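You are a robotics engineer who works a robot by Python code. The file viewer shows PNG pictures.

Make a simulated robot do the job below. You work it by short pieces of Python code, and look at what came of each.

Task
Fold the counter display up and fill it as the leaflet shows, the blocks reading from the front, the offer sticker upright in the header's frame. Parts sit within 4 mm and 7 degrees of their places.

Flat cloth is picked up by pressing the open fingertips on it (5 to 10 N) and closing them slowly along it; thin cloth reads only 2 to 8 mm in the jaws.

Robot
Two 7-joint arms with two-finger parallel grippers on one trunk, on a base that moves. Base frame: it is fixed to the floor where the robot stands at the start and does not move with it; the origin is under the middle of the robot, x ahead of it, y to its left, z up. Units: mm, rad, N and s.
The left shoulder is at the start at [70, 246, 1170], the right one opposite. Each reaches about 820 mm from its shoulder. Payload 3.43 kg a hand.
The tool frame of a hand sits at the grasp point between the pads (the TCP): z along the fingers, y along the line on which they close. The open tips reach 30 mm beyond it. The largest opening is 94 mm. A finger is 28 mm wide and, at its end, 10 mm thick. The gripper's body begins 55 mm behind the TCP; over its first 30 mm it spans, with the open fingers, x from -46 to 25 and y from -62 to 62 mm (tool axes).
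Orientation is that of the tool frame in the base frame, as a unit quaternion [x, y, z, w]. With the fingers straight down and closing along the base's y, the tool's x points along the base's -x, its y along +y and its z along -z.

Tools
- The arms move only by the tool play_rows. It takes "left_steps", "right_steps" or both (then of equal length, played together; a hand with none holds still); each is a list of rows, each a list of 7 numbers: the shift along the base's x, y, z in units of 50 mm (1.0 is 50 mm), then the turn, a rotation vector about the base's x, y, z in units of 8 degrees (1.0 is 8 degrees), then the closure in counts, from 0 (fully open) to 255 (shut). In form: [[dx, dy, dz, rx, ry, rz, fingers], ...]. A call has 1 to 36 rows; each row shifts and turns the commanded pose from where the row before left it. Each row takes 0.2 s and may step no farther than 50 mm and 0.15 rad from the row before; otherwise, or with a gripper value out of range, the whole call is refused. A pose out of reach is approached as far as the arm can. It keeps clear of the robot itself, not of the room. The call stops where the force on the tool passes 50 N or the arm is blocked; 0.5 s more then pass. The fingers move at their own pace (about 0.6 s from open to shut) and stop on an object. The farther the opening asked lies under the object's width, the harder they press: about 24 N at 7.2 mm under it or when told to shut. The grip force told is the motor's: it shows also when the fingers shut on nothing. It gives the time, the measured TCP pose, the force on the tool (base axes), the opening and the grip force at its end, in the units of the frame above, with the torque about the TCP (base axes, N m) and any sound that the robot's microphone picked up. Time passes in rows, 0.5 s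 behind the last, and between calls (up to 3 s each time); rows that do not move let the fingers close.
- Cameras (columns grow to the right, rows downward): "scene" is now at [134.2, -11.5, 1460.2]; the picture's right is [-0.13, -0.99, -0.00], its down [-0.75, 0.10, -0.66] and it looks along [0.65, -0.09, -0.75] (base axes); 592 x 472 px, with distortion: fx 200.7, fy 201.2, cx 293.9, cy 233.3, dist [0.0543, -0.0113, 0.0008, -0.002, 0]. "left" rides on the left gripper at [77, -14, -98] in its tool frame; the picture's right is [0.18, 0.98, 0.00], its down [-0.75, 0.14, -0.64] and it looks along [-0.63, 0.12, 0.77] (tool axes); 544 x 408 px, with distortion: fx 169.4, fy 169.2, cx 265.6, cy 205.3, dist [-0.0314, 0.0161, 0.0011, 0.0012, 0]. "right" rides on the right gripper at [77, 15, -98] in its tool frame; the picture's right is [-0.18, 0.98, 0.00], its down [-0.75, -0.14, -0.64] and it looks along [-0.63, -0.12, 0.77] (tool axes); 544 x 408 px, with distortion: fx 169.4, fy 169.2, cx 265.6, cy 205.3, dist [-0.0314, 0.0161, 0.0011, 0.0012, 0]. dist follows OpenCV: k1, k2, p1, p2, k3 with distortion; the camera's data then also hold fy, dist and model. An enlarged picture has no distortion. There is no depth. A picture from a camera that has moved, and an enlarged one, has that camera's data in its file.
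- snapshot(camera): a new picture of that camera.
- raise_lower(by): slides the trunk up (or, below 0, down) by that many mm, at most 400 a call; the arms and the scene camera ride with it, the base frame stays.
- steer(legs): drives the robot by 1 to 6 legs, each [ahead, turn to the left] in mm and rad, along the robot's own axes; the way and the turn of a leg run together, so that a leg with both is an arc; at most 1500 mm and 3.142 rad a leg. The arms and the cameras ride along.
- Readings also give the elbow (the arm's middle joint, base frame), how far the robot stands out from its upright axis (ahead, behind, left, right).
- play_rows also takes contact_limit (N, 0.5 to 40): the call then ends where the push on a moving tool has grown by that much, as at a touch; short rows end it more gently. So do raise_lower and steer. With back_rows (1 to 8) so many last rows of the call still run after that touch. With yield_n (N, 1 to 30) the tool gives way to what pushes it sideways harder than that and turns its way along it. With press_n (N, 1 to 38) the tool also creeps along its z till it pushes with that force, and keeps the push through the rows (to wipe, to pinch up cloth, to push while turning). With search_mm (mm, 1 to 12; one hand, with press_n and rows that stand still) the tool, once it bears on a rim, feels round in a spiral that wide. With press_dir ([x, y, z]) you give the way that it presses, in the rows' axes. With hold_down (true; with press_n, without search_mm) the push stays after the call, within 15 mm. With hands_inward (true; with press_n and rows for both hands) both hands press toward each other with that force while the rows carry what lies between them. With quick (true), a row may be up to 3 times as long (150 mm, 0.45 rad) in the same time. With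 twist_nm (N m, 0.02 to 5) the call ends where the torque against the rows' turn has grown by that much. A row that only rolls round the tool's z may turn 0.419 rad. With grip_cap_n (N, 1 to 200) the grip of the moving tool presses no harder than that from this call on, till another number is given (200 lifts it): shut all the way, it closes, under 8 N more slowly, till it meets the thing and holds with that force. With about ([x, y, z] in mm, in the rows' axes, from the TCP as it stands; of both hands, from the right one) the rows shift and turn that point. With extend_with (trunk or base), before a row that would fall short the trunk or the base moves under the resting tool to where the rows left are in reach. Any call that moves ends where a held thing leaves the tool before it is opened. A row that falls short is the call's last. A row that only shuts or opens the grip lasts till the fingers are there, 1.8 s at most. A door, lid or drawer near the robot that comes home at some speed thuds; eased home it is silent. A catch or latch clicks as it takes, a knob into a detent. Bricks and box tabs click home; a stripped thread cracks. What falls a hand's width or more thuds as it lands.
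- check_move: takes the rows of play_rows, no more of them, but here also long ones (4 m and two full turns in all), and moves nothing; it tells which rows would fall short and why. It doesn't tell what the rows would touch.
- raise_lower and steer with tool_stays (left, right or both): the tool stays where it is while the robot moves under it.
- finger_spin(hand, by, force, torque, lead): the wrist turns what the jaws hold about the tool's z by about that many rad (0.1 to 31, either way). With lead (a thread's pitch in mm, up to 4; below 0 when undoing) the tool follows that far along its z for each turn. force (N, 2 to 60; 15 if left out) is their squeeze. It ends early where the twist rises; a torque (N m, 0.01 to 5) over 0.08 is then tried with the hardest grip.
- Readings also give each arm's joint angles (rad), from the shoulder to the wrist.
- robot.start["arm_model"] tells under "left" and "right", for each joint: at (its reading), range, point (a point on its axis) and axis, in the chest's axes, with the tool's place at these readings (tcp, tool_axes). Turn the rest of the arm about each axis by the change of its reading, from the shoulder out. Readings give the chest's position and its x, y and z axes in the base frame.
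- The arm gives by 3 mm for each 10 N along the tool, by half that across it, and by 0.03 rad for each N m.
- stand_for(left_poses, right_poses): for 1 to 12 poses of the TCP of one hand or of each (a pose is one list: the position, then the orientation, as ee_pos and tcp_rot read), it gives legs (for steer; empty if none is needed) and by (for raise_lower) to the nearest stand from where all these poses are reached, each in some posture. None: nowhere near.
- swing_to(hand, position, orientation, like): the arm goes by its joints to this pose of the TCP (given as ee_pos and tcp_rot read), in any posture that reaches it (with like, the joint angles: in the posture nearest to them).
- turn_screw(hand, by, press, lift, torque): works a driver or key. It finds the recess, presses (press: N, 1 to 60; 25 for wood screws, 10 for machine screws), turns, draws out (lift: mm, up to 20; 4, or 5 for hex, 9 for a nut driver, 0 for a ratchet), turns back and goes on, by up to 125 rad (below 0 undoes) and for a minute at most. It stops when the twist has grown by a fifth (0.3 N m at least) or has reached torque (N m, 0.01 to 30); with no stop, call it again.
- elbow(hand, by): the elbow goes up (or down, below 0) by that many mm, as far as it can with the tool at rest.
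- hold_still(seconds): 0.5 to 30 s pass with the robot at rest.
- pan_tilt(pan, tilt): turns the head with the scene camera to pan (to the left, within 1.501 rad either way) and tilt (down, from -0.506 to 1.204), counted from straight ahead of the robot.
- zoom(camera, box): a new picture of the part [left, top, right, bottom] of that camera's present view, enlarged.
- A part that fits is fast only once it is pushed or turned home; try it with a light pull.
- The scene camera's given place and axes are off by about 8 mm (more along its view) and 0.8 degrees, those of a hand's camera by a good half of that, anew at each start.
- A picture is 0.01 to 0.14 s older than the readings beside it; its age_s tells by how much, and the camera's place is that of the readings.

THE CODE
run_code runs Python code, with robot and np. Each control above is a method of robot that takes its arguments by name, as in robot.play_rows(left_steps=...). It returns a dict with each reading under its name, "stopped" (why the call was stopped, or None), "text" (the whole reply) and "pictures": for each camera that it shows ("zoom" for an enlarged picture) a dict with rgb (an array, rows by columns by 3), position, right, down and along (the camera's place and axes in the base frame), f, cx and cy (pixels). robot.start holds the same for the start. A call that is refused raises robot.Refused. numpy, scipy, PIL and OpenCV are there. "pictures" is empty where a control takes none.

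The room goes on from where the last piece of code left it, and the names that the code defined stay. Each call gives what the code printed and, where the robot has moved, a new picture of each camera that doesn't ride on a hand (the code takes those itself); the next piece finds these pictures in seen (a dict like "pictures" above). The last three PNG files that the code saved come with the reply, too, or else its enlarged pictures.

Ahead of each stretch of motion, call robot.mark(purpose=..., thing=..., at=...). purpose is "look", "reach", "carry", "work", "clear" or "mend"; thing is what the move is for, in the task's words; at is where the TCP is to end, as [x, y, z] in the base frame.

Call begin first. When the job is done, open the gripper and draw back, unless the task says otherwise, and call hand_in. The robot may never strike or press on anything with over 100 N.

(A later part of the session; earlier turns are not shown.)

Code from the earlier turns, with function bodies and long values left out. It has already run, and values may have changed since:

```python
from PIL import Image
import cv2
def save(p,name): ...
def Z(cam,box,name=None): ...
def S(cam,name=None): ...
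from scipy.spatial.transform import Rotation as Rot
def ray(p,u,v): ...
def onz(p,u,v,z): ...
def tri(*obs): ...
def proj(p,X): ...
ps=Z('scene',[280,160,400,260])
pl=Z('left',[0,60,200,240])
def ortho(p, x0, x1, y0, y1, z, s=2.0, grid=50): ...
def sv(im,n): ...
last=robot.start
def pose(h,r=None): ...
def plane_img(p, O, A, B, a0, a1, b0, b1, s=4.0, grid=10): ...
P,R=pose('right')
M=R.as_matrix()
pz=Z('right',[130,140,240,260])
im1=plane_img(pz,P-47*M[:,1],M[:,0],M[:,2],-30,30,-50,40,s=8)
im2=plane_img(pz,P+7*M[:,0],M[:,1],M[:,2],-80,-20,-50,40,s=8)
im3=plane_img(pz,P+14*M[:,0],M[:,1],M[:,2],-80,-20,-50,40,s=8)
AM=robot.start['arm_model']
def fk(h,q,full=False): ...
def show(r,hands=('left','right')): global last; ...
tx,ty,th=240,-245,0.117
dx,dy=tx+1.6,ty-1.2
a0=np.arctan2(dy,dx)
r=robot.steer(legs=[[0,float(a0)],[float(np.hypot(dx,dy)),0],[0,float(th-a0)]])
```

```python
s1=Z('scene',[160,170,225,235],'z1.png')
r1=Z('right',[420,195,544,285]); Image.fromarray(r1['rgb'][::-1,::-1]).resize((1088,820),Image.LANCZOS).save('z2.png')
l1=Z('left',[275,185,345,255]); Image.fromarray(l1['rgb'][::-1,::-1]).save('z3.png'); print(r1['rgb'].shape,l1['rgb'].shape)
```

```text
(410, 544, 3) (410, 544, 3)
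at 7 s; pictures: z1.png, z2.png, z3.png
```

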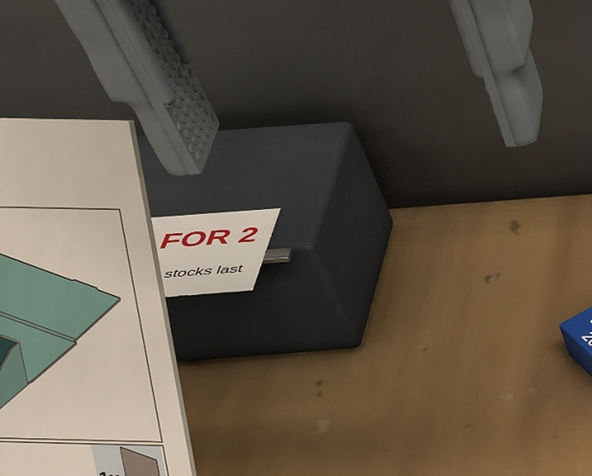

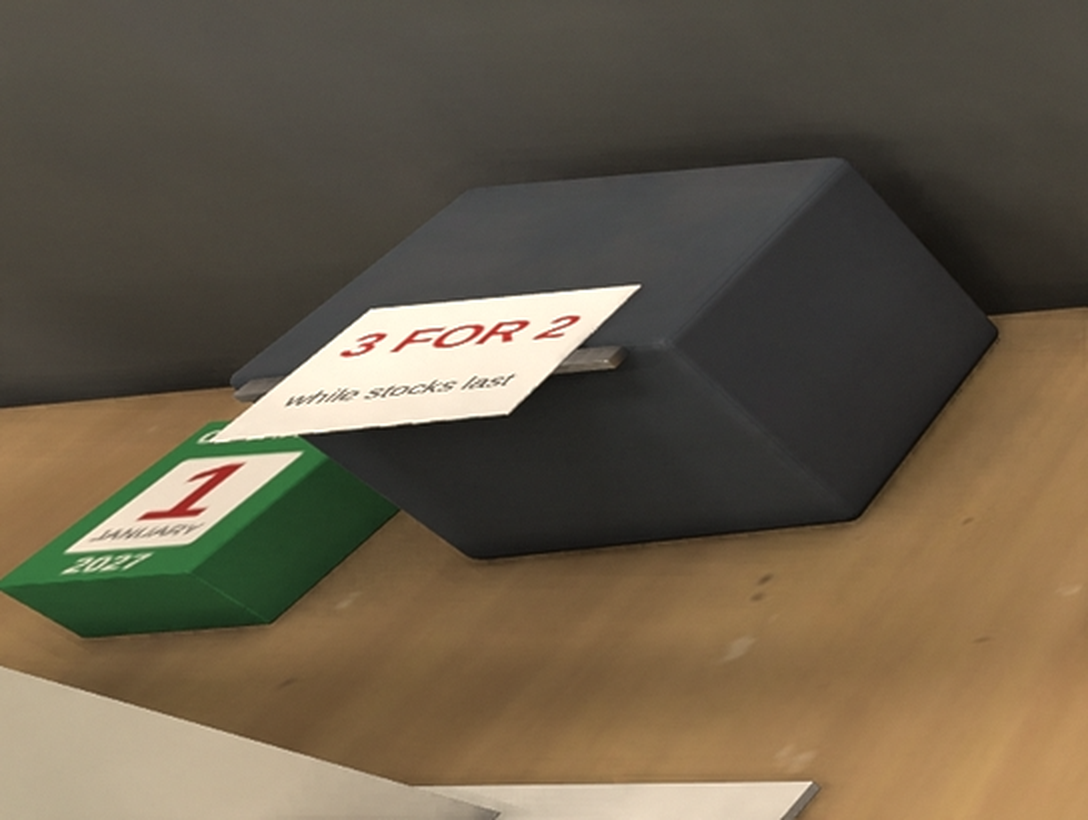

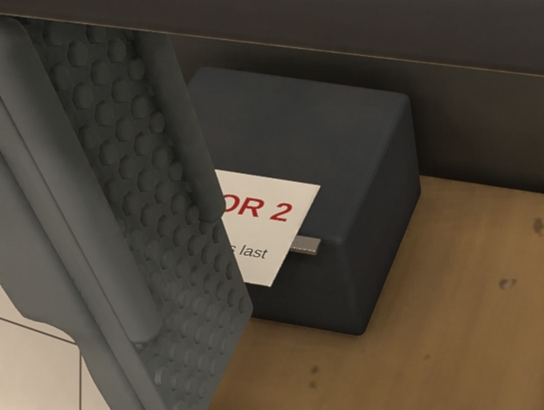

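```python
s2=Z('scene',[230,205,375,325]); r2=Z('right',[230,60,440,240]); l2=Z('left',[20,0,270,190])
sv(ortho(s2,520,1020,-520,-20,880),'o1.png')
sv(ortho(r2,520,1020,-520,-20,880),'o2.png')
sv(ortho(l2,520,1020,-520,-20,880),'o3.png')
```

```text
at 7 s; pictures: o1.png, o2.png, o3.png
```

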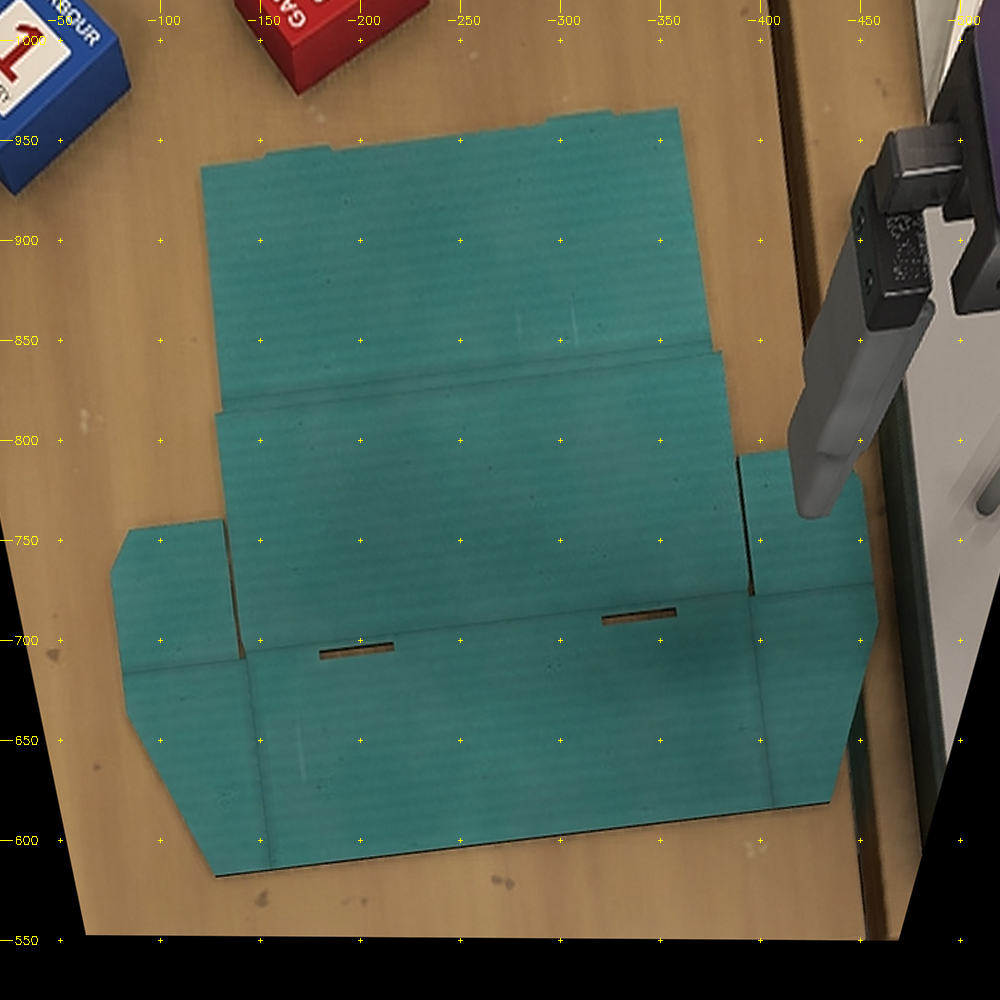

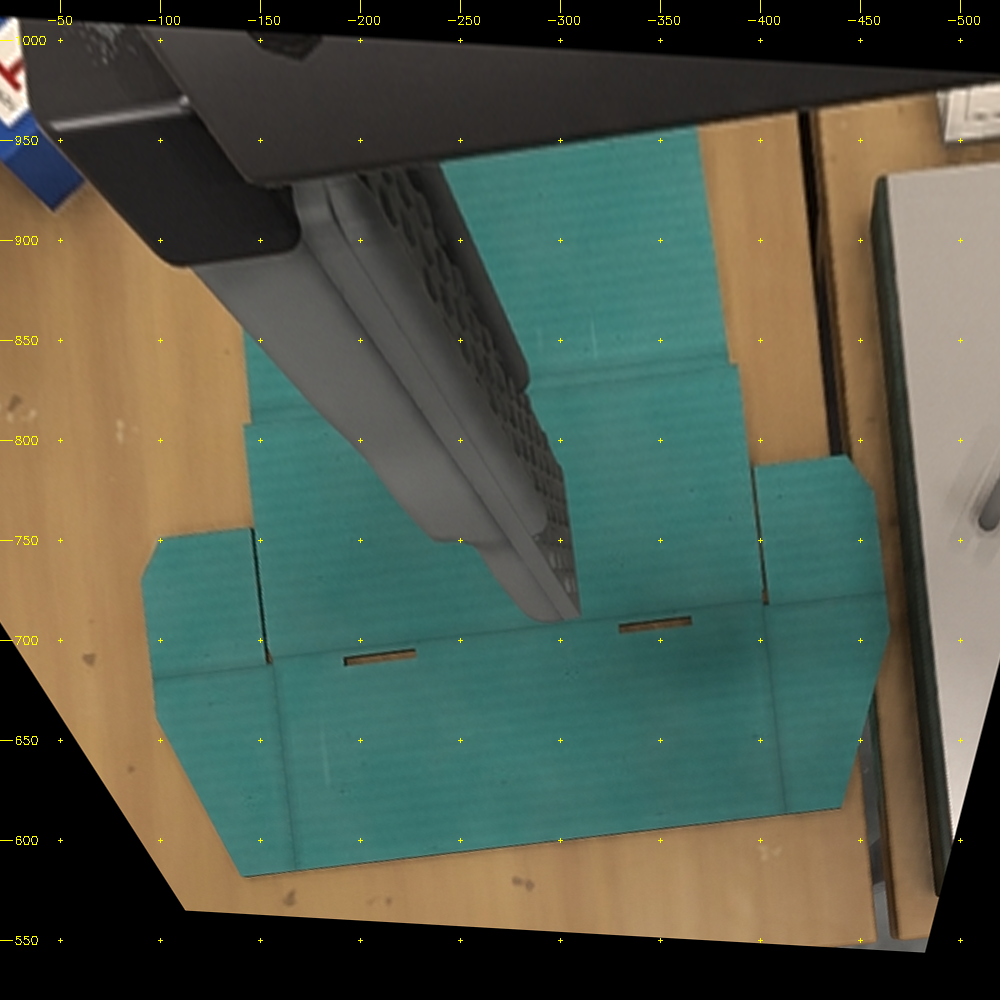

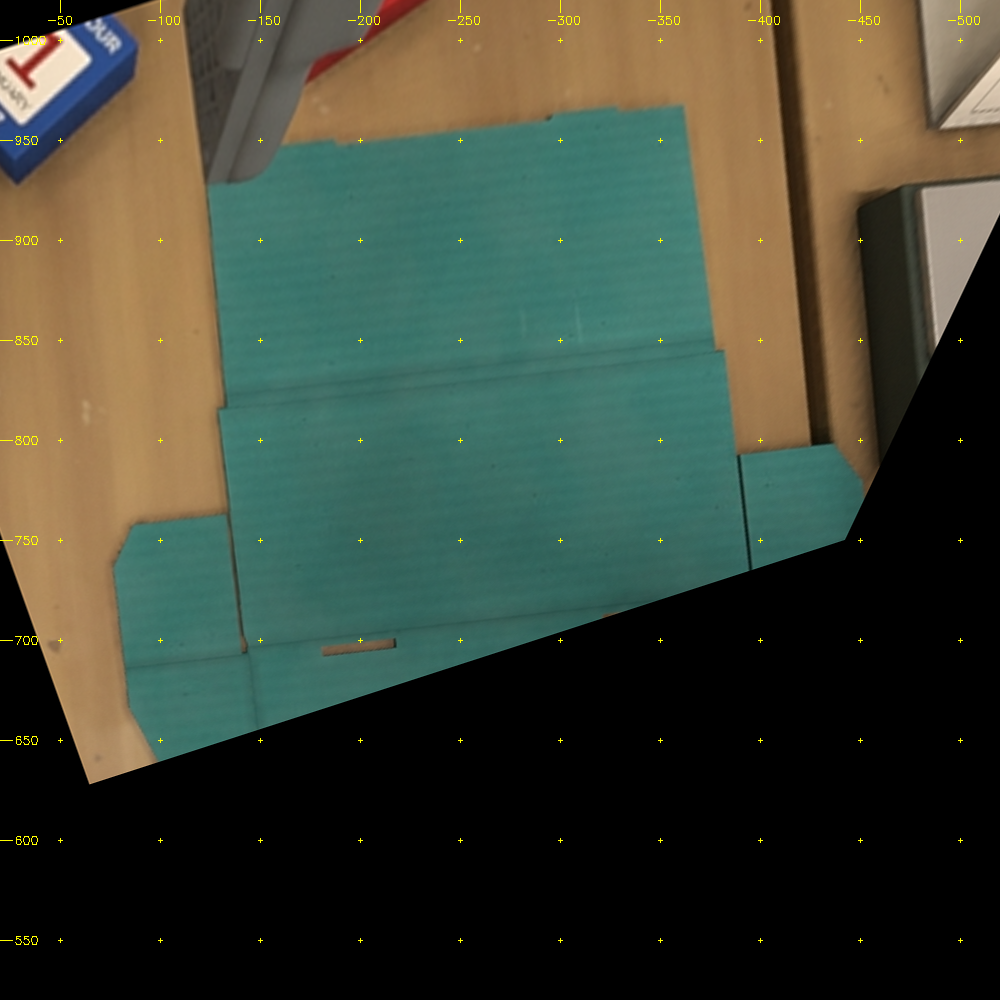

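```python
from scipy.spatial.transform import Slerp
LOG={'ps':('scene',ps),'pl':('left',pl),'s2':('scene',s2),'r2':('right',r2),'l2':('left',l2),'r1':('right',r1),'l1':('left',l1),'s1':('scene',s1)}
def cnt(op): return float(np.clip(255*(1-op/94.),0,255))
GR={'left':0.,'right':0.}
def Rdown(yaw): return Rot.from_euler('z',yaw)*Rot.from_matrix(np.diag([-1.,1,-1]))
def rv(ax,deg): ax=np.array(ax,float); return Rot.from_rotvec(ax/np.linalg.norm(ax)*np.radians(deg))
def path(h,wps,n=None,step=30.,rstep=0.11,ease=True,start=None,smooth=0):
    """wps: list of (pos,Rot or None,counts or None). returns poses list"""
    p,R=start or pose(h); g=GR[h]
    Ps=[p];Rs=[R];Gs=[g];Ls=[0.]
    for w in wps:
        p2=np.array(w[0],float) if w[0] is not None else Ps[-1]
        R2=w[1] if len(w)>1 and w[1] is not None else Rs[-1]
        g2=w[2] if len(w)>2 and w[2] is not None else Gs[-1]
        L=max(np.linalg.norm(p2-Ps[-1])/step,(R2*Rs[-1].inv()).magnitude()/rstep,1e-3)
        Ps.append(p2);Rs.append(R2);Gs.append(g2);Ls.append(Ls[-1]+L)
    Ls=np.array(Ls)
    if n is None: n=max(1,int(np.ceil(Ls[-1]-1e-6))+(2 if ease else 0))
    w=np.ones(n)
    if ease and n>=5: w[0]=w[-1]=0.35; w[1]=w[-2]=0.75
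    s=np.r_[0,np.cumsum(w)]/w.sum()*Ls[-1]; s[-1]=Ls[-1]; s=np.clip(s,0,Ls[-1])
    P=np.stack([np.interp(s,Ls,np.array(Ps)[:,i]) for i in range(3)],1)
    for _ in range(smooth): P[1:-1]=0.25*P[:-2]+0.5*P[1:-1]+0.25*P[2:]
    RR=Slerp(Ls,Rot.concatenate(Rs))(s); G=np.interp(s,Ls,Gs)
    return P,RR,G
def torows(P,RR,G):
    return [[*((P[i+1]-P[i])/50.).tolist(),*((RR[i+1]*RR[i].inv()).as_rotvec()/np.radians(8)).tolist(),float(G[i+1])] for i in range(len(P)-1)]
def plan(left=None,right=None,n=None,**kw):
    hs={h:w for h,w in (('left',left),('right',right)) if w is not None}
    if n is None: n=max(len(path(h,w,**kw)[0])-1 for h,w in hs.items())
    return {h+'_steps':torows(*path(h,w,n=n,**kw)) for h,w in hs.items()}
def play(rows,quiet=False,**kw):
    global last
    r=robot.play_rows(**rows,**kw)
    for h in ('left','right'):
        if h+'_steps' in rows: GR[h]=rows[h+'_steps'][-1][6]
    if quiet: last=r
    else: show(r)
    return r
def chk(rows):
    r=robot.check_move(**rows); print('CHECK:',r['text'][:600])
def still(h,n,g=None): return {h+'_steps':[[0,0,0,0,0,0,GR[h] if g is None else g] for _ in range(n)]}
UP=np.array([0,0,1.])
class Fr:
    def __init__(s,x,y,yaw,z=880.): s.O=np.array([x,y,z],float); s.yaw=yaw; s.U=np.array([np.cos(yaw),np.sin(yaw),0]); s.V=np.array([-np.sin(yaw),np.cos(yaw),0])
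    def __call__(s,u,v,w=0): return s.O+u*s.U+v*s.V+w*UP
    def inv(s,X): d=np.array(X)-s.O; return np.array([d@s.U,d@s.V,d[2]])
B=Fr(601,-281,np.radians(7.03))
B2=Fr(*B(-45,55)[:2],B.yaw)
rows=plan(right=[(B(70,-85,55),Rdown(B.yaw),cnt(50))],left=[(B2(92,165,130),rv(B.U,-2.5)*Rdown(B.yaw),cnt(60))])
print(len(rows['left_steps'])); chk(rows)
print((rv(B.U,-2.5)*Rdown(B.yaw)).as_matrix().round(3).tolist())
```

```text
11
CHECK: every row is in reach
[[-0.992, -0.122, 0.005], [-0.122, 0.992, -0.043], [-0.0, -0.044, -0.999]]
at 7 s; pictures: scene
```

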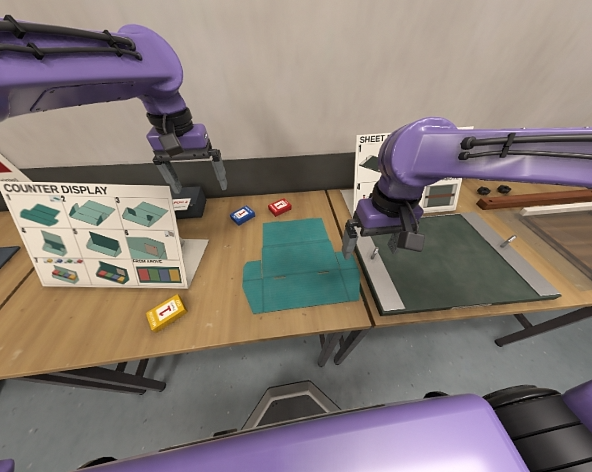

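```python
robot.mark(purpose="reach",thing="counter display blank",at=B(70,-85,32).tolist())
r=play(rows)
pr=S('right','r.png'); pL=S('left','l.png')
```

```text
t 10.1 stopped: None
left [ 621.   -57.9 1009.1] F [-0.1 -0.1 -0.3] T [0.0, 0.02, -0.01] open 60.2 g 0.0 q [2.83, 0.02, 0.32, 2.17, 0.08, -0.78, 0.6]
right [ 680.6 -357.9  935.3] F [-0.2  0.7 -0.4] T [0.04, 0.0, -0.02] open 50.4 g 0.2 q [2.25, 0.65, 0.7, 2.1, -0.95, -1.15, 1.44]
  >> left joints allow a turn about the tool's z of: [4.712, -1.571]
  >> right joints allow a turn about the tool's z of: [2.793, -4.712]
at 10 s; pictures: scene, r.png, l.png
```

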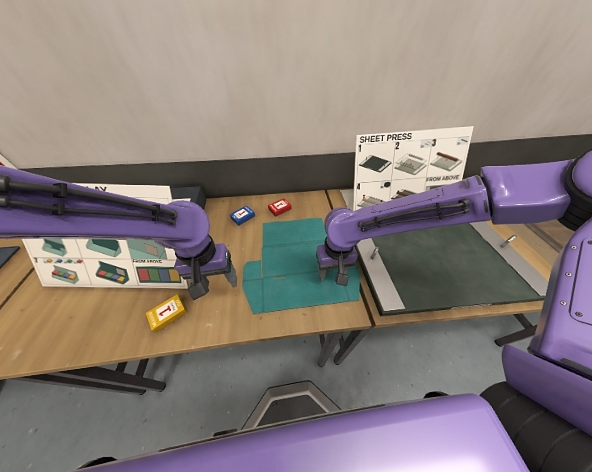

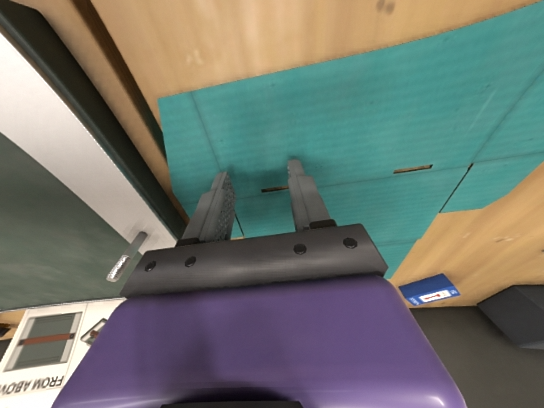

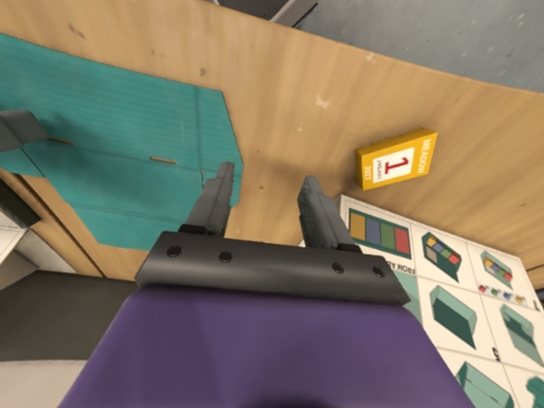

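```python
def view(cam,pts,margin=4,name=None):
    p=S(cam); uv=proj(p,pts); H,W=p['rgb'].shape[:2]
    lo=np.clip(uv.min(0)-margin,0,[W-10,H-10]); hi=np.clip(uv.max(0)+margin,10,[W,H])
    return Z(cam,[int(lo[0]),int(lo[1]),int(np.ceil(hi[0])),int(np.ceil(hi[1]))],name)
LOG['r3a']=('right',Z('right',[130,60,340,240])); LOG['r3b']=('right',Z('right',[370,100,544,260]))
LOG['l3a']=('left',Z('left',[110,70,260,230])); LOG['l3b']=('left',Z('left',[0,100,170,260]))
fz_r=Z('right',[195,145,335,235]); fz_l=Z('left',[195,145,335,235])
feat=np.array([(582,-128),(662,-83),(734,-75.5),(755,-84),(760,-131),(693,-180),(697,-217),(710,-321),(714,-358),(619,-435),(709,-459),(814,-128),(844,-381),(936,-121),(966,-359),(792,-389),(944,-153),(963,-325)],float)
def teal(im):
    f=im.astype(np.float32); t=(f[...,1]-f[...,0])/(f.sum(2)+40)
    return np.clip((t-0.0)/0.16,0,1).astype(np.float32)
def valid(p,X):
    uv=proj(p,X);H,W=p['rgb'].shape[:2]
    return np.all((uv[:,0]>2)&(uv[:,0]<W-2)&(uv[:,1]>2)&(uv[:,1]<H-2)) and np.all((np.atleast_2d(X)-p['position'])@p['along']>0)
obs=[]
for k,(cam,p) in LOG.items():
    if k in('r1','l1','s1'): continue
    out=[]
    for j,(x,y) in enumerate(feat):
        if not valid(p,[(x+a,y+b,882) for a in(-12,12) for b in(-12,12)]): continue
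        T=teal(ortho(s2,x-10,x+10,y-10,y+10,882,s=4,grid=0)); I=teal(ortho(p,x-26,x+26,y-26,y+26,882,s=4,grid=0))
        m=cv2.matchTemplate(cv2.GaussianBlur(I,(0,0),2),cv2.GaussianBlur(T,(0,0),2),cv2.TM_CCOEFF_NORMED); _,mx,_,(c,rr)=cv2.minMaxLoc(m)
        d=np.array([-(rr-64)/4,-(c-64)/4])
        if mx>0.93:
            X=np.array([x+d[0],y+d[1],882]); obs.append((k,j,proj(p,X)[0])); out.append((j,d.tolist(),round(mx,2)))
    print(k,out)
sv(np.vstack([fz_r['rgb'],fz_l['rgb']]),'o1.png')
```

```text
ps [(0, [0.25, 15.75], 1.0), (1, [-1.5, 11.0], 1.0), (2, [-15.25, 10.5], 1.0), (3, [13.5, 8.0], 1.0), (4, [14.75, 11.25], 1.0), (5, [3.25, -1.5], 0.99), (6, [3.5, -1.0], 0.99), (7, [3.5, -1.75], 0.99), (8, [3.0, -9.75], 1.0), (11, [2.75, -0.5], 1.0), (12, [8.5, -13.5], 1.0), (13, [13.25, 9.0], 1.0), (14, [13.25, -10.0], 1.0), (16, [14.75, -7.5], 1.0), (17, [2.75, -1.25], 1.0)]
pl [(0, [6.5, -2.0], 1.0), (1, [6.75, -2.5], 1.0), (2, [6.5, -3.5], 1.0), (3, [10.5, 9.75], 1.0), (5, [5.75, -3.25], 0.99), (6, [5.5, -1.0], 0.99), (7, [5.0, -2.75], 0.99), (8, [5.0, -0.75], 0.98), (11, [9.75, 8.75], 1.0), (12, [4.75, -3.25], 0.99), (14, [6.0, -5.25], 0.99), (15, [4.75, -3.0], 0.98), (16, [14.0, -13.75], 1.0), (17, [6.25, -5.25], 0.99)]
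s2 [(0, [-9.75, 13.0], 1.0), (1, [10.5, 13.5], 1.0), (2, [0.0, 0.0], 1.0), (3, [1.5, 14.25], 1.0), (4, [0.0, 0.0], 1.0), (5, [0.0, 0.0], 1.0), (6, [0.0, 0.0], 1.0), (7, [0.0, 0.0], 1.0), (8, [0.0, 0.0], 1.0), (9, [0.0, 0.0], 1.0), (10, [0.0, 0.0], 1.0), (11, [0.0, 0.0], 1.0), (12, [10.5, -9.0], 1.0), (13, [13.5, -10.75], 1.0), (14, [10.0, 13.75], 1.0), (15, [13.75, -10.5], 1.0), (16, [0.0, 0.0], 1.0), (17, [12.5, -15.25], 1.0)]
r2 [(0, [15.5, 11.75], 1.0), (1, [14.25, -2.25], 1.0), (2, [8.0, -5.75], 1.0), (3, [7.25, -10.5], 1.0), (4, [13.0, -2.5], 1.0), (5, [-2.75, -14.0], 0.99), (6, [-3.25, -12.25], 1.0), (7, [-3.75, -9.5], 1.0), (8, [-4.0, -8.5], 1.0), (9, [-2.25, -6.0], 1.0), (10, [-3.75, -6.0], 1.0), (11, [12.0, -4.25], 1.0), (12, [-6.5, -8.5], 1.0), (14, [4.25, -14.5], 1.0), (15, [-5.75, -8.25], 0.99), (16, [-7.25, -6.75], 0.93), (17, [4.0, -11.0], 1.0)]
l2 [(1, [9.0, 12.25], 1.0), (2, [16.0, 9.5], 1.0), (3, [14.75, 6.0], 1.0), (4, [14.5, 11.0], 1.0), (5, [3.25, 0.0], 0.99), (6, [3.0, 0.5], 0.99), (11, [4.0, -1.0], 1.0), (12, [14.5, -6.75], 1.0), (13, [8.0, -13.5], 1.0), (14, [11.25, -12.0], 1.0), (15, [1.5, 0.5], 0.99), (16, [9.75, 10.5], 1.0), (17, [14.5, 9.0], 1.0)]
r3a [(8, [-4.0, -6.5], 0.99), (9, [-1.5, -3.75], 1.0), (10, [-3.75, -3.75], 1.0)]
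r3b [(2, [6.0, -8.0], 1.0), (3, [-1.5, -5.5], 1.0), (4, [13.25, -3.75], 1.0), (5, [-2.75, -14.0], 0.98), (6, [-3.0, -12.0], 0.99), (11, [3.0, -6.5], 1.0)]
l3a [(0, [-15.75, -0.25], 1.0), (1, [12.25, 12.75], 1.0), (2, [3.0, -0.75], 1.0), (3, [12.25, 7.0], 1.0), (4, [7.25, -1.75], 1.0), (5, [2.75, 0.0], 1.0), (6, [2.5, 1.5], 1.0)]
l3b [(5, [2.5, 0.0], 0.99), (6, [2.5, 1.5], 1.0), (7, [2.0, 1.0], 1.0), (12, [10.5, -11.5], 1.0), (14, [14.0, 12.75], 1.0), (15, [15.25, -10.25], 1.0), (17, [3.75, -1.75], 1.0)]
at 10 s; pictures: o1.png
```

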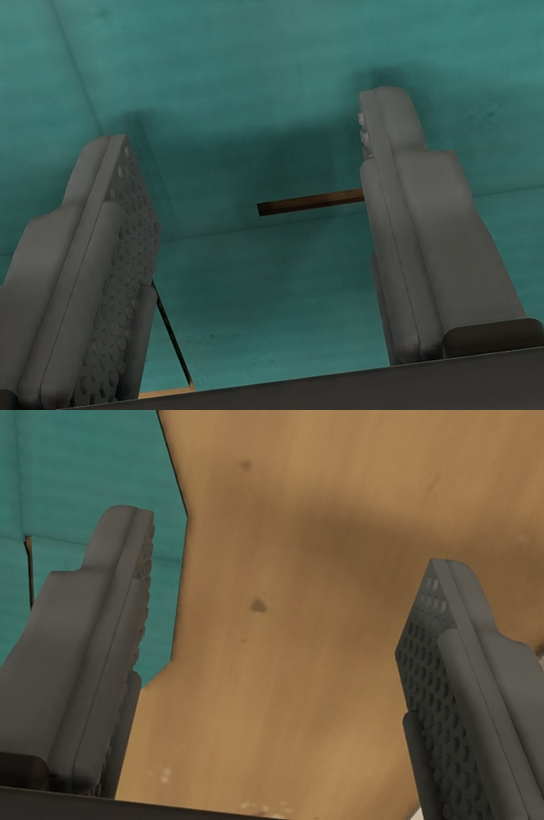

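```python
from scipy.optimize import least_squares
obs=[]
for k,(cam,p) in LOG.items():
    if k in('r1','l1','s1'): continue
    out=[]
    d0=np.array([-3.,-9]) if cam=='right' else np.array([3.,-1])
    for j,(x,y) in enumerate(feat):
        xc,yc=x+d0[0],y+d0[1]
        if not valid(p,[(xc+a,yc+b,882) for a in(-12,12) for b in(-12,12)]): continue
        T=teal(ortho(s2,x-10,x+10,y-10,y+10,882,s=4,grid=0)); I=teal(ortho(p,xc-20,xc+20,yc-20,yc+20,882,s=4,grid=0))
        m=cv2.matchTemplate(cv2.GaussianBlur(I,(0,0),2),cv2.GaussianBlur(T,(0,0),2),cv2.TM_SQDIFF)/T.size; mn,_,(c,rr),_=cv2.minMaxLoc(m)
        d=d0+np.array([-(rr-40)/4,-(c-40)/4])
        if mn<0.006 and 0<c<80 and 0<rr<80:
            X=np.array([x+d[0],y+d[1],882]); obs.append((k,j,proj(p,X)[0])); out.append((j,d.tolist()))
    print(k,out)
CAL={'scene':np.zeros(6),'left':np.zeros(6),'right':np.zeros(6)}
def corr(p,c):
    M=np.stack([p['right'],p['down'],p['along']],1).astype(float)
    u_,_,vt=np.linalg.svd(M); M=u_@vt
    q=dict(p); q['position']=np.array(p['position'])+M@c[:3]; M2=M@Rot.from_rotvec(c[3:]).as_matrix()
    q['right'],q['down'],q['along']=M2[:,0],M2[:,1],M2[:,2]; return q
PRr,RRr=pose('right'); PLl,RLl=pose('left')
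fobs=[('right',fz_r,PRr,RRr,50.4,(1,-1),(126,134)),('right',fz_r,PRr,RRr,50.4,(1,1),(360,91)),('right',fz_r,PRr,RRr,50.4,(-1,-1),(160,243)),
      ('left',fz_l,PLl,RLl,60.2,(1,-1),(153,101)),('left',fz_l,PLl,RLl,60.2,(1,1),(431,149)),('left',fz_l,PLl,RLl,60.2,(-1,1),(395,242))]
def res(x,verbose=False):
    C={'scene':x[0:6],'left':x[6:12],'right':x[12:18]}; z=x[18]; hw,dl,tz=x[19:22]; F=x[22:].reshape(-1,2); out=[]
    Q={k:corr(p,C[cam]*[1,1,1,.01,.01,.01]) for k,(cam,p) in LOG.items()}
    for k,j,uv in obs:
        e=onz(Q[k],*uv,z)[:2]-F[j]; out+=list(e/0.6)
    for cam,p,P_,R_,op,(sx,sy),uv in fobs:
        X=P_+R_.apply([sx*hw,sy*(op/2+dl),tz]); q=corr(p,C[cam]*[1,1,1,.01,.01,.01])
        e=(proj(q,X)[0]-uv)/q['f']*np.linalg.norm(X-q['position']); out+=list(e/0.4)
        if verbose: print(cam,e)
    out+=list(x[0:3]/5)+list(x[3:6]/0.8)+list(x[6:9]/3)+list(x[9:12]/0.5)+list(x[12:15]/3)+list(x[15:18]/0.5)+[(hw-13.5)/1,(dl-1)/1.5,(tz-30)/0.7]+list((F-feat).ravel()/30)
    return np.array(out)
x0=np.r_[np.zeros(18),882,13.5,1,30,feat.ravel()]
so=least_squares(res,x0,loss='soft_l1')
np.set_printoptions(precision=2)
print(so.x[:22],np.sqrt(np.mean(res(so.x,True)[:2*len(obs)]**2))*0.6); print((so.x[22:].reshape(-1,2)-feat).T)
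```

```text
ps [(0, [3.5, -0.75]), (1, [3.25, -0.75]), (2, [2.5, -0.75]), (3, [3.0, -1.0]), (5, [3.25, -1.5]), (6, [3.5, -1.0]), (7, [3.5, -1.75]), (11, [2.75, -0.5]), (12, [3.25, -1.25]), (13, [2.25, -0.5]), (14, [2.75, -1.25]), (16, [2.5, -1.0]), (17, [2.75, -1.25])]
pl [(0, [6.5, -2.0]), (1, [6.5, -2.75]), (2, [6.25, -3.5]), (3, [5.75, -3.5]), (5, [5.75, -3.0]), (6, [5.5, -1.25]), (7, [5.0, -2.5]), (8, [5.0, -1.0]), (11, [7.0, -3.75]), (12, [4.75, -3.25]), (14, [5.75, -5.0]), (17, [6.0, -5.25])]
s2 [(0, [0.0, 0.0]), (1, [0.0, 0.0]), (2, [0.0, 0.0]), (3, [0.0, 0.0]), (4, [0.0, 0.0]), (5, [0.0, 0.0]), (6, [0.0, 0.0]), (7, [0.0, 0.0]), (8, [0.0, 0.0]), (9, [0.0, 0.0]), (10, [0.0, 0.0]), (11, [0.0, 0.0]), (12, [0.0, 0.0]), (13, [0.0, 0.0]), (14, [0.0, 0.0]), (15, [0.0, 0.0]), (16, [0.0, 0.0]), (17, [0.0, 0.0])]
r2 [(0, [0.25, -14.25]), (1, [-2.5, -16.5]), (2, [-4.25, -16.75]), (3, [-4.25, -16.75]), (5, [-2.75, -14.0]), (6, [-3.25, -12.25]), (7, [-3.75, -9.5]), (8, [-4.0, -8.5]), (9, [-2.25, -6.0]), (10, [-3.75, -6.0]), (11, [-5.75, -15.75]), (12, [-6.5, -8.5]), (15, [-5.75, -8.25])]
l2 [(1, [4.25, -0.75]), (2, [3.75, -1.0]), (3, [3.5, -1.0]), (4, [3.25, -0.75]), (5, [3.25, 0.25]), (6, [3.25, 0.25]), (11, [4.0, -1.0]), (12, [1.5, 0.0]), (14, [2.0, -1.25]), (15, [1.5, 0.25]), (17, [2.25, -1.75])]
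r3a [(8, [-4.0, -6.5]), (9, [-1.5, -3.75]), (10, [-3.75, -3.75])]
r3b [(5, [-2.75, -14.0]), (6, [-3.0, -11.75]), (11, [-7.75, -17.0])]
l3a [(0, [3.75, 0.5]), (1, [3.0, -0.5]), (2, [3.0, -0.75]), (5, [2.75, 0.0]), (6, [2.5, 1.25])]
l3b [(5, [2.5, 0.0]), (6, [2.5, 1.25]), (7, [2.0, 1.0]), (12, [1.75, 0.25]), (14, [3.5, -1.75]), (15, [1.75, 0.75]), (17, [3.75, -1.75])]
right [-0.21  0.24]
right [-0.45  0.43]
right [ 0.46 -3.09]
left [-0.05  0.03]
left [ 0.36 -0.39]
left [0.16 0.43]
[  4.67   5.58   0.8    0.46  -0.17   0.79  -2.32  -1.65  -7.4    0.48   0.31   0.51   3.87   0.7   -7.6   -0.17   0.6    0.73 885.2   14.18   1.75
  30.26] 0.3067828318741252
[[-2.42 -3.   -3.42 -3.48 -4.1  -3.82 -4.16 -5.16 -5.41 -5.15 -6.13 -3.83 -6.88 -4.55 -7.34 -6.64 -4.81 -6.86]
 [-2.91 -3.72 -4.04 -4.17 -3.62 -3.4  -2.41 -1.87 -1.07  0.55  0.2  -4.1  -1.67 -4.5  -2.93 -1.38 -4.57 -3.47]]
at 10 s; pictures: none, as the robot has not moved
```

```python
p,R=pose('right')
rows=plan(right=[(p-[0,0,28],None)],step=4.5,ease=False)
r=play(rows,contact_limit=4)
```

```text
t 12.2 stopped: stopped in row 7 (right hand): the force on the tool changed by as much as was asked; the commanded pose now lies on the row's line, as far along as the tool got
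left [ 620.8  -58.  1009.2] F [-0.1 -1.  -0.4] T [-0.04, 0.0, 0.01] open 60.2 g 0.0 q [2.83, 0.02, 0.32, 2.17, 0.08, -0.78, 0.6]
right [ 681.7 -358.6  912.8] F [0.3 0.  0.9] T [-0.04, 0.0, -0.01] open 50.4 g 0.1 q [2.21, 0.62, 0.67, 2.09, -1.01, -1.09, 1.43]
  >> right joints allow a turn about the tool's z of: [2.793, -4.712]
  >> stopped in row 7 (right hand): the force on the tool changed by as much as was asked; the commanded pose now lies on the row's line, as far along as the tool got
at 12 s; pictures: scene
```

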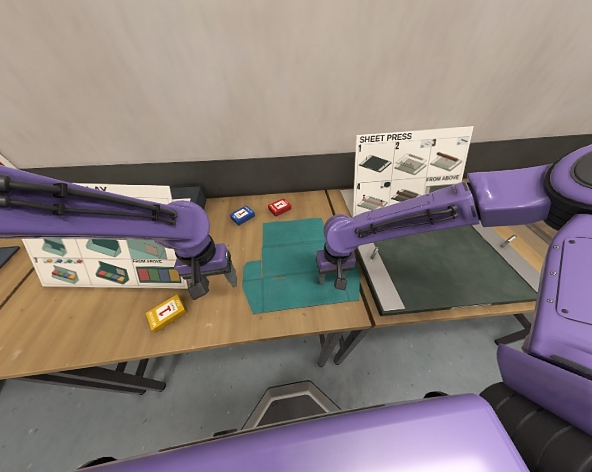

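```python
p,R=pose('right')
tgt=p-45*B.U+55*B.V
robot.mark(purpose="work",thing="counter display blank",at=tgt.tolist())
rows=plan(right=[(tgt,None)],step=12)
rows['right_steps']=still('right',3)['right_steps']+rows['right_steps']
r=play(rows,press_n=8,hold_down=True)
save(S('left'),'l.png')
```

```text
t 14.9 stopped: None
left [ 620.7  -58.1 1009.3] F [ 0.  -0.3  0.8] T [0.01, -0.02, -0.02] open 60.2 g 0.2 q [2.83, 0.02, 0.32, 2.17, 0.08, -0.78, 0.6]
right [ 631.1 -309.2  913.2] F [ 3.7 -2.2  9.6] T [-0.05, 0.0, 0.01] open 50.4 g 0.1 q [2.23, 0.45, 0.72, 2.18, -1.03, -1.0, 1.63]
  >> right joints allow a turn about the tool's z of: [2.618, -4.887]
at 15 s; pictures: scene, l.png
```

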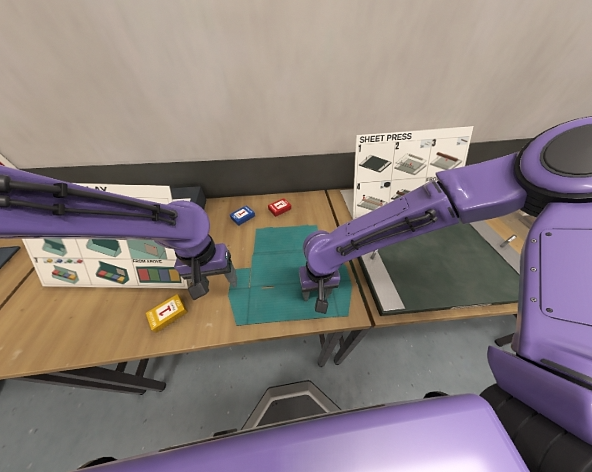

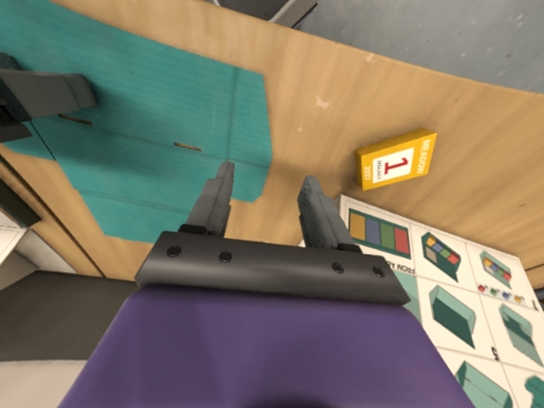

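```python
def res2(x): return np.r_[res(x),(x[18]-883)/0.15]
so=least_squares(res2,so.x,loss='soft_l1'); print(so.x[:22],np.sqrt(np.mean(res(so.x,True)[:2*len(obs)]**2))*0.6)
for i,c in enumerate(('scene','left','right')): CAL[c]=so.x[6*i:6*i+6]*[1,1,1,.01,.01,.01]
def VW(cam,pts,margin=4,name=None): return corr(view(cam,pts,margin,name),CAL[cam])
def box(F,u0,u1,v0,v1,w0=0,w1=None):
    return np.array([F(u,v,w) for u in(u0,u1) for v in(v0,v1) for w in((w0,) if w1 is None else (w0,w1))])
def top(p,F,u0,u1,v0,v1,w=0,s=3,grid=20):
    # columns: -v (labels are -v), rows: u
    return plane_img(p,F(0,0,w),-F.V,F.U,-v1,-v0,u0,u1,s=s,grid=grid)
Fp=so.x[22:].reshape(-1,2)
cen=(Fp[0]+Fp[9])/2; yaw=np.arctan2(*( (Fp[9]-Fp[0])*[1,-1]))
B=Fr(cen[0],cen[1],yaw,883); print(B.O,np.degrees(yaw)); print(np.array([B.inv([*f,883]) for f in Fp]).T[:2])
B2=Fr(*(B.O+np.array([631.1-681.7,-309.2+358.6,0]))[:2],B.yaw,883)
a=VW('scene',box(B2,-10,370,-200,200)); b=VW('left',box(B2,-10,200,0,200))
sv(top(a,B2,-30,380,-200,200,s=2.5),'o1.png'); sv(top(b,B2,-30,200,0,220,s=4),'o2.png')
```

```text
right [-0.3   0.24]
right [-0.63  0.47]
right [ 0.4  -2.92]
left [0.02 0.04]
left [ 0.44 -0.35]
left [0.2  0.58]
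[  4.67   5.92   3.01   0.42  -0.2    0.75  -2.35  -2.13  -5.06   0.53   0.32   0.49   3.85   0.14  -5.24  -0.17   0.65   0.71 883.01  14.05   1.31
  30.5 ] 0.31888380552516365
[ 597.78 -282.59  883.  ] 6.458423765715989
[[  -0.     83.88  155.81  175.65  174.75  103.04  102.63  102.96  102.61   -0.     85.74  229.02  227.67  350.2   350.72  175.37  354.29  351.97]
 [ 152.79  187.82  186.93  176.    129.38   88.33   52.12  -52.05  -88.48 -152.79 -186.95  125.77 -126.28  118.74 -119.25 -128.16   86.01  -85.71]]
at 15 s; pictures: o1.png, o2.png
```

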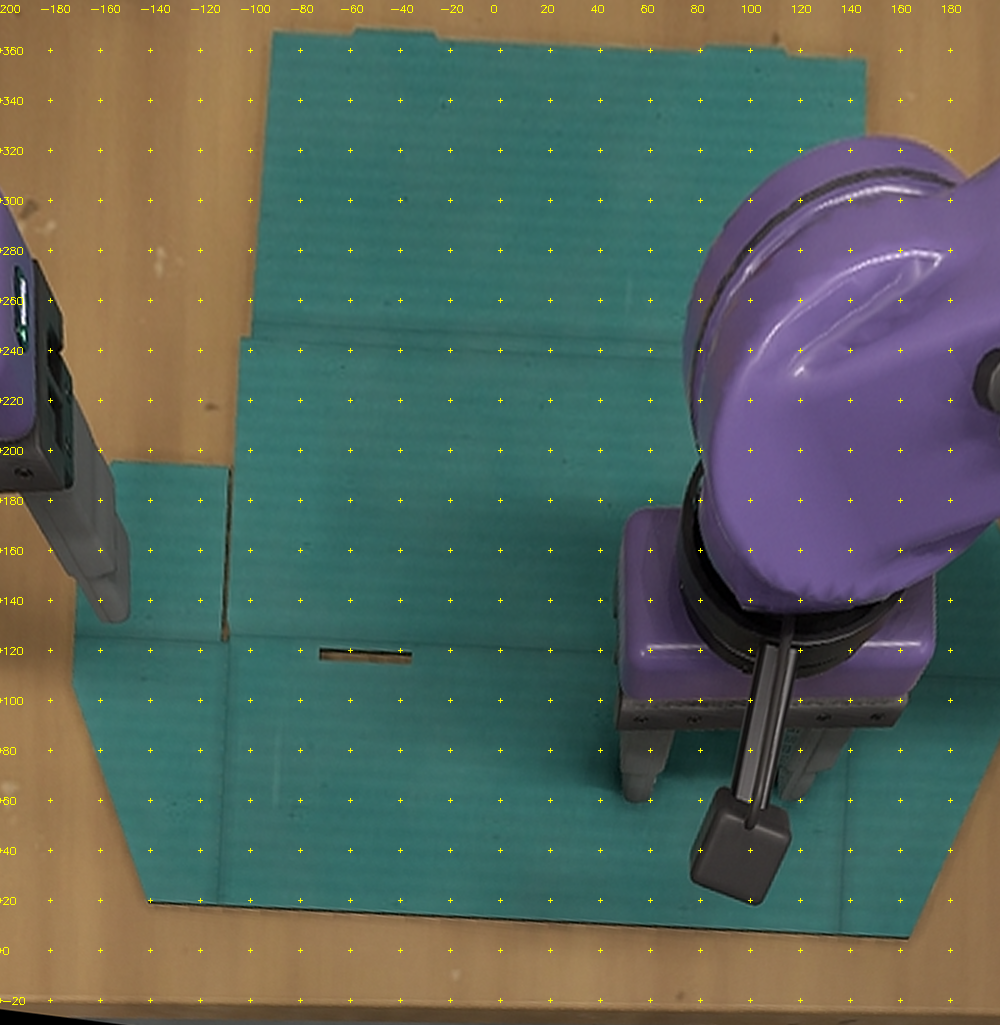

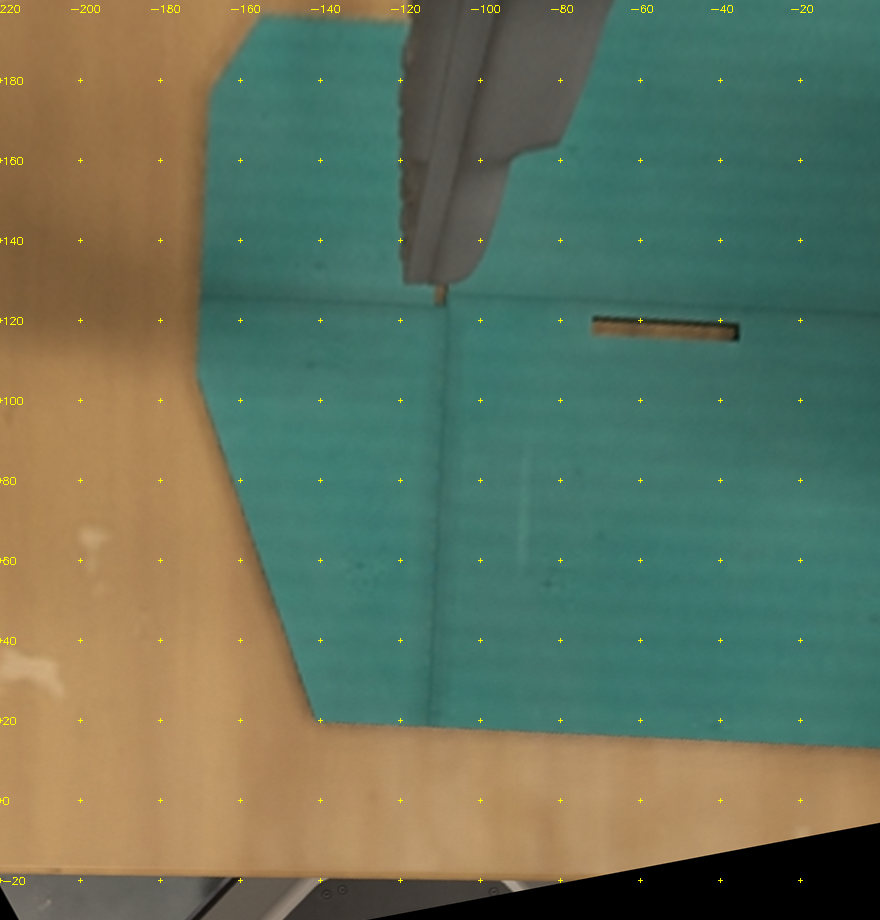

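```python
B=Fr(*B2(12.25,-11.05)[:2],B2.yaw-np.radians(2.73),883); print(B.O,np.degrees(B.yaw),B.inv(pose('right')[0]))
robot.mark(purpose="work",thing="hold the blank down",at=pose('right')[0].tolist())
r=play(still('right',2),press_n=20,hold_down=True)
RL=rv(B.U,-2.5)*Rdown(B.yaw)
def tcp_for(pt,R,off): return np.array(pt)-R.apply(off)
tl=tcp_for(B(98,185.7+5,-2),RL,[0,30,30])
robot.mark(purpose="reach",thing="left side wall",at=tl.tolist())
r=play(plan(left=[(tl+[0,0,9],RL)]))
r=play(plan(left=[(tl-[0,0,3],RL)],step=2.5,ease=False),contact_limit=2.5)
Z('left',[230,120,400,260],'l.png');
```

```text
[ 560.6 -242.8  883. ] 3.728423765715989 [ 66.03 -70.85  30.2 ]
t 15.6 stopped: None
left [ 619.8  -59.1 1010.4] F [ 0.3 -0.2 -0.7] T [0.01, 0.01, 0.04] open 60.2 g 0.1 q [2.83, 0.02, 0.32, 2.17, 0.08, -0.78, 0.6]
right [ 631.  -309.2  913.1] F [ 2.3 -3.  18.7] T [-0.04, 0.02, -0.01] open 50.4 g 0.1 q [2.23, 0.45, 0.72, 2.18, -1.03, -0.99, 1.63]
  >> right joints allow a turn about the tool's z of: [2.443, -4.887]
t 17.4 stopped: None
left [648.6 -74.  920.5] F [ 0.3  0.1 -0.8] T [-0.02, 0.01, 0.01] open 60.2 g 0.1 q [2.53, -0.09, 0.31, 2.03, 0.0, -0.58, 0.52]
right [ 630.9 -309.1  913.1] F [ 3.6 -3.4 20.2] T [-0.1, 0.02, -0.02] open 50.4 g 0.0 q [2.23, 0.45, 0.72, 2.18, -1.03, -0.99, 1.63]
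  >> left joints allow a turn about the tool's z of: [4.538, -1.047]
t 19.1 stopped: stopped in row 5 (left hand): the force on the tool changed by as much as was asked; the commanded pose now lies on the row's line, as far along as the tool got
left [647.8 -74.4 911.2] F [ 0.3 -0.4  0.5] T [0.02, -0.02, 0.02] open 60.2 g 0.0 q [2.5, -0.09, 0.3, 2.03, -0.01, -0.54, 0.5]
right [ 630.9 -309.   913.1] F [ 2.9 -3.8 19.2] T [-0.07, 0.03, -0.01] open 50.4 g 0.0 q [2.23, 0.45, 0.72, 2.18, -1.03, -0.99, 1.63]
  >> left joints allow a turn about the tool's z of: [4.538, -1.047]
  >> stopped in row 5 (left hand): the force on the tool changed by as much as was asked; the commanded pose now lies on the row's line, as far along as the tool got
at 19 s; pictures: scene, l.png
```

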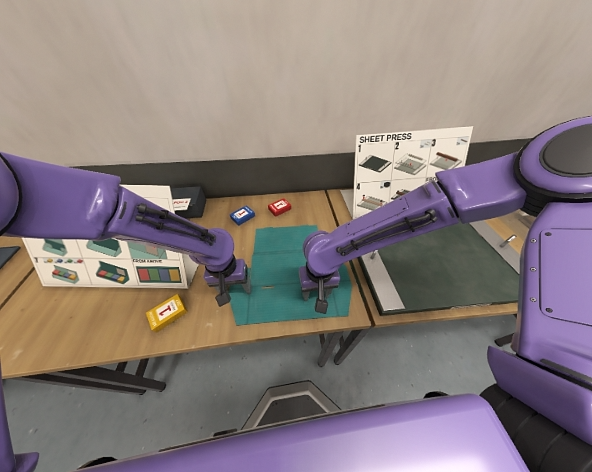

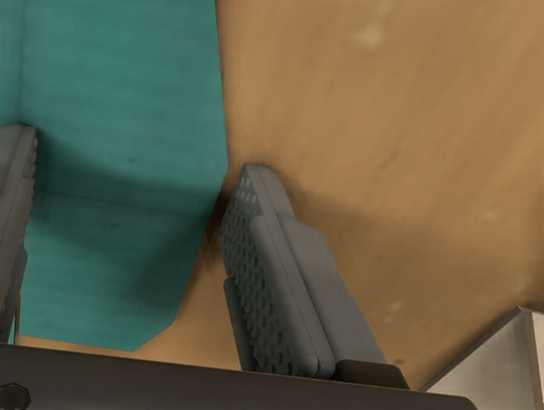

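```python
def tips(h,F=None):
    F=F or B; p,R=pose(h); op=last[h+'_opening']
    for sy in (1,-1):
        print(' finger',sy,[np.round(F.inv(p+R.apply([sx*14,sy*(op/2+d),30])),1).tolist() for d in(0,10) for sx in(1,-1)])
tips('left');tips('right')
robot.mark(purpose="work",thing="fold the left side wall up",at=B(98,85,75).tolist())
r=play(still('left',4),press_n=5,press_dir=(-B.V).tolist()); tips('left')
Z('left',[230,120,400,260],'l.png');
```

```text
finger 1 [[84.1, 191.2, -3.1], [112.1, 191.1, -3.0], [84.2, 201.2, -3.5], [112.2, 201.1, -3.4]]
 finger -1 [[84.0, 131.1, -0.5], [112.0, 131.0, -0.5], [83.9, 121.1, -0.1], [111.9, 121.0, -0.0]]
 finger 1 [[50.6, -46.3, -0.0], [78.5, -44.6, 0.2], [50.0, -36.4, -0.0], [77.9, -34.6, 0.2]]
 finger -1 [[53.7, -96.6, 0.0], [81.6, -94.9, 0.2], [54.3, -106.6, 0.0], [82.2, -104.9, 0.2]]
t 20.6 stopped: None
left [648.4 -78.6 911.2] F [-0.1  0.  -0.3] T [0.01, 0.03, 0.03] open 60.2 g 0.0 q [2.5, -0.1, 0.31, 2.03, -0.0, -0.54, 0.51]
right [ 630.8 -309.   913.1] F [ 2.8 -3.9 18.7] T [-0.09, 0.04, -0.07] open 50.4 g 0.0 q [2.23, 0.45, 0.72, 2.18, -1.03, -0.99, 1.63]
  >> left joints allow a turn about the tool's z of: [4.538, -0.873]
 finger 1 [[84.5, 187.0, -3.1], [112.5, 186.9, -3.0], [84.5, 197.0, -3.5], [112.5, 196.9, -3.4]]
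 finger -1 [[84.3, 126.8, -0.5], [112.3, 126.8, -0.5], [84.2, 116.9, -0.1], [112.2, 116.8, -0.0]]
at 21 s; pictures: scene, l.png
```

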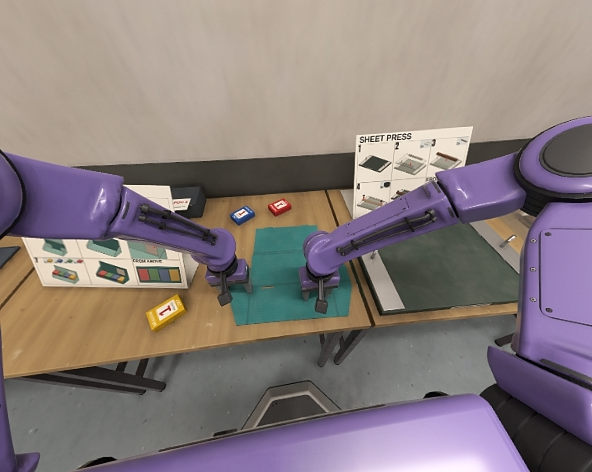

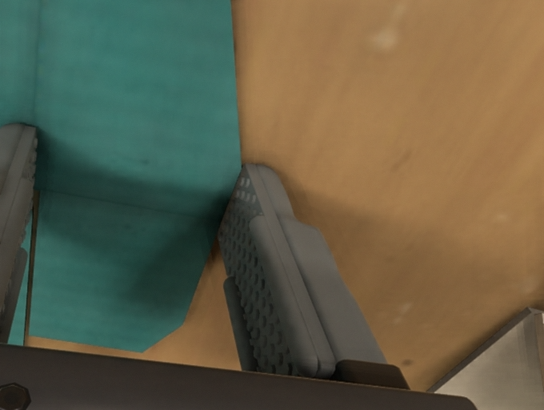

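```python
r=play(still('left',5),press_n=5,press_dir=(-B.V).tolist(),hold_down=True); tips('left')
Z('left',[230,120,400,260],'l.png');
```

```text
t 21.7 stopped: None
left [648.6 -78.7 911.5] F [-0.5  4.4  0.4] T [0.15, 0.03, 0.06] open 61.0 g 2.3 q [2.5, -0.11, 0.31, 2.03, -0.0, -0.54, 0.52]
right [ 630.8 -309.   913.1] F [ 3.1 -4.2 19. ] T [-0.03, 0.01, -0.05] open 50.4 g 0.2 q [2.23, 0.45, 0.72, 2.18, -1.03, -0.99, 1.63]
  >> left joints allow a turn about the tool's z of: [4.538, -0.873]
 finger 1 [[84.7, 187.3, -2.7], [112.7, 187.3, -2.7], [84.7, 197.3, -3.1], [112.7, 197.2, -3.1]]
 finger -1 [[84.5, 126.4, -0.3], [112.5, 126.3, -0.2], [84.4, 116.4, 0.1], [112.4, 116.3, 0.2]]
at 22 s; pictures: scene, l.png
```

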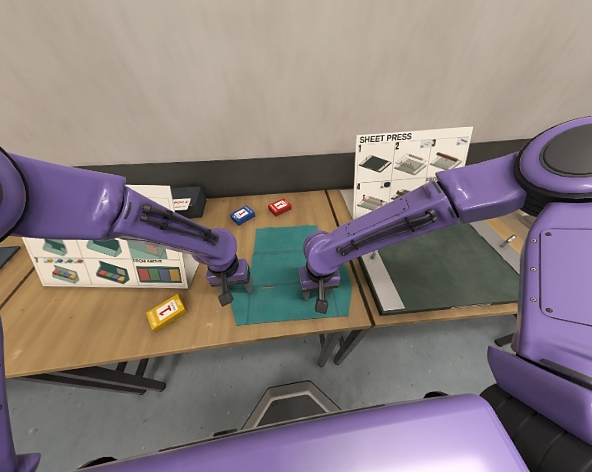

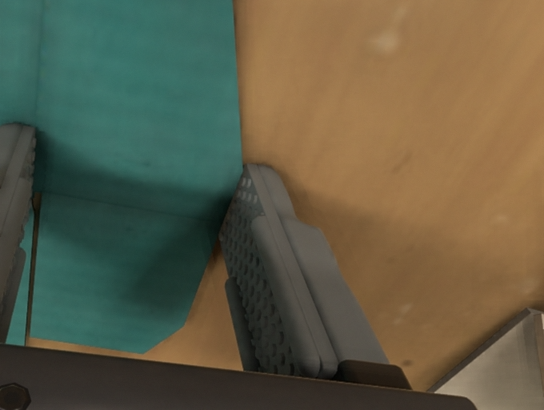

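```python
p,R=pose('left'); Lw=61.5
def arcpts(p0,side,a0,a1,n,L=Lw,F=None):
    F=F or B
    return [(p0+side*F.V*L*(np.cos(np.radians(a))-np.cos(np.radians(a0)))+UP*L*(np.sin(np.radians(a))-np.sin(np.radians(a0))),None) for a in np.linspace(a0,a1,n+1)[1:]]
pL0=p.copy()
rows=plan(left=arcpts(p,1,0,28,7),n=8)
r=play(rows,press_n=5,press_dir=(-B.V).tolist()); tips('left')
Z('left',[200,100,400,260],'l.png');
```

```text
t 23.9 stopped: None
left [648.6 -90.7 940.2] F [-0.3  0.7  0. ] T [0.02, -0.03, -0.03] open 60.0 g 0.1 q [2.58, -0.1, 0.35, 2.03, 0.04, -0.62, 0.55]
right [ 630.8 -309.   913.1] F [ 2.6 -1.4 18.9] T [-0.05, 0.0, -0.05] open 50.4 g 0.1 q [2.23, 0.45, 0.72, 2.18, -1.03, -0.99, 1.63]
  >> left joints allow a turn about the tool's z of: [4.712, -0.873]
 finger 1 [[83.9, 174.8, 25.9], [111.9, 174.6, 25.9], [84.0, 184.8, 25.4], [112.0, 184.6, 25.5]]
 finger -1 [[83.6, 114.8, 28.5], [111.6, 114.7, 28.6], [83.6, 104.8, 29.0], [111.6, 104.7, 29.0]]
at 24 s; pictures: scene, l.png
```

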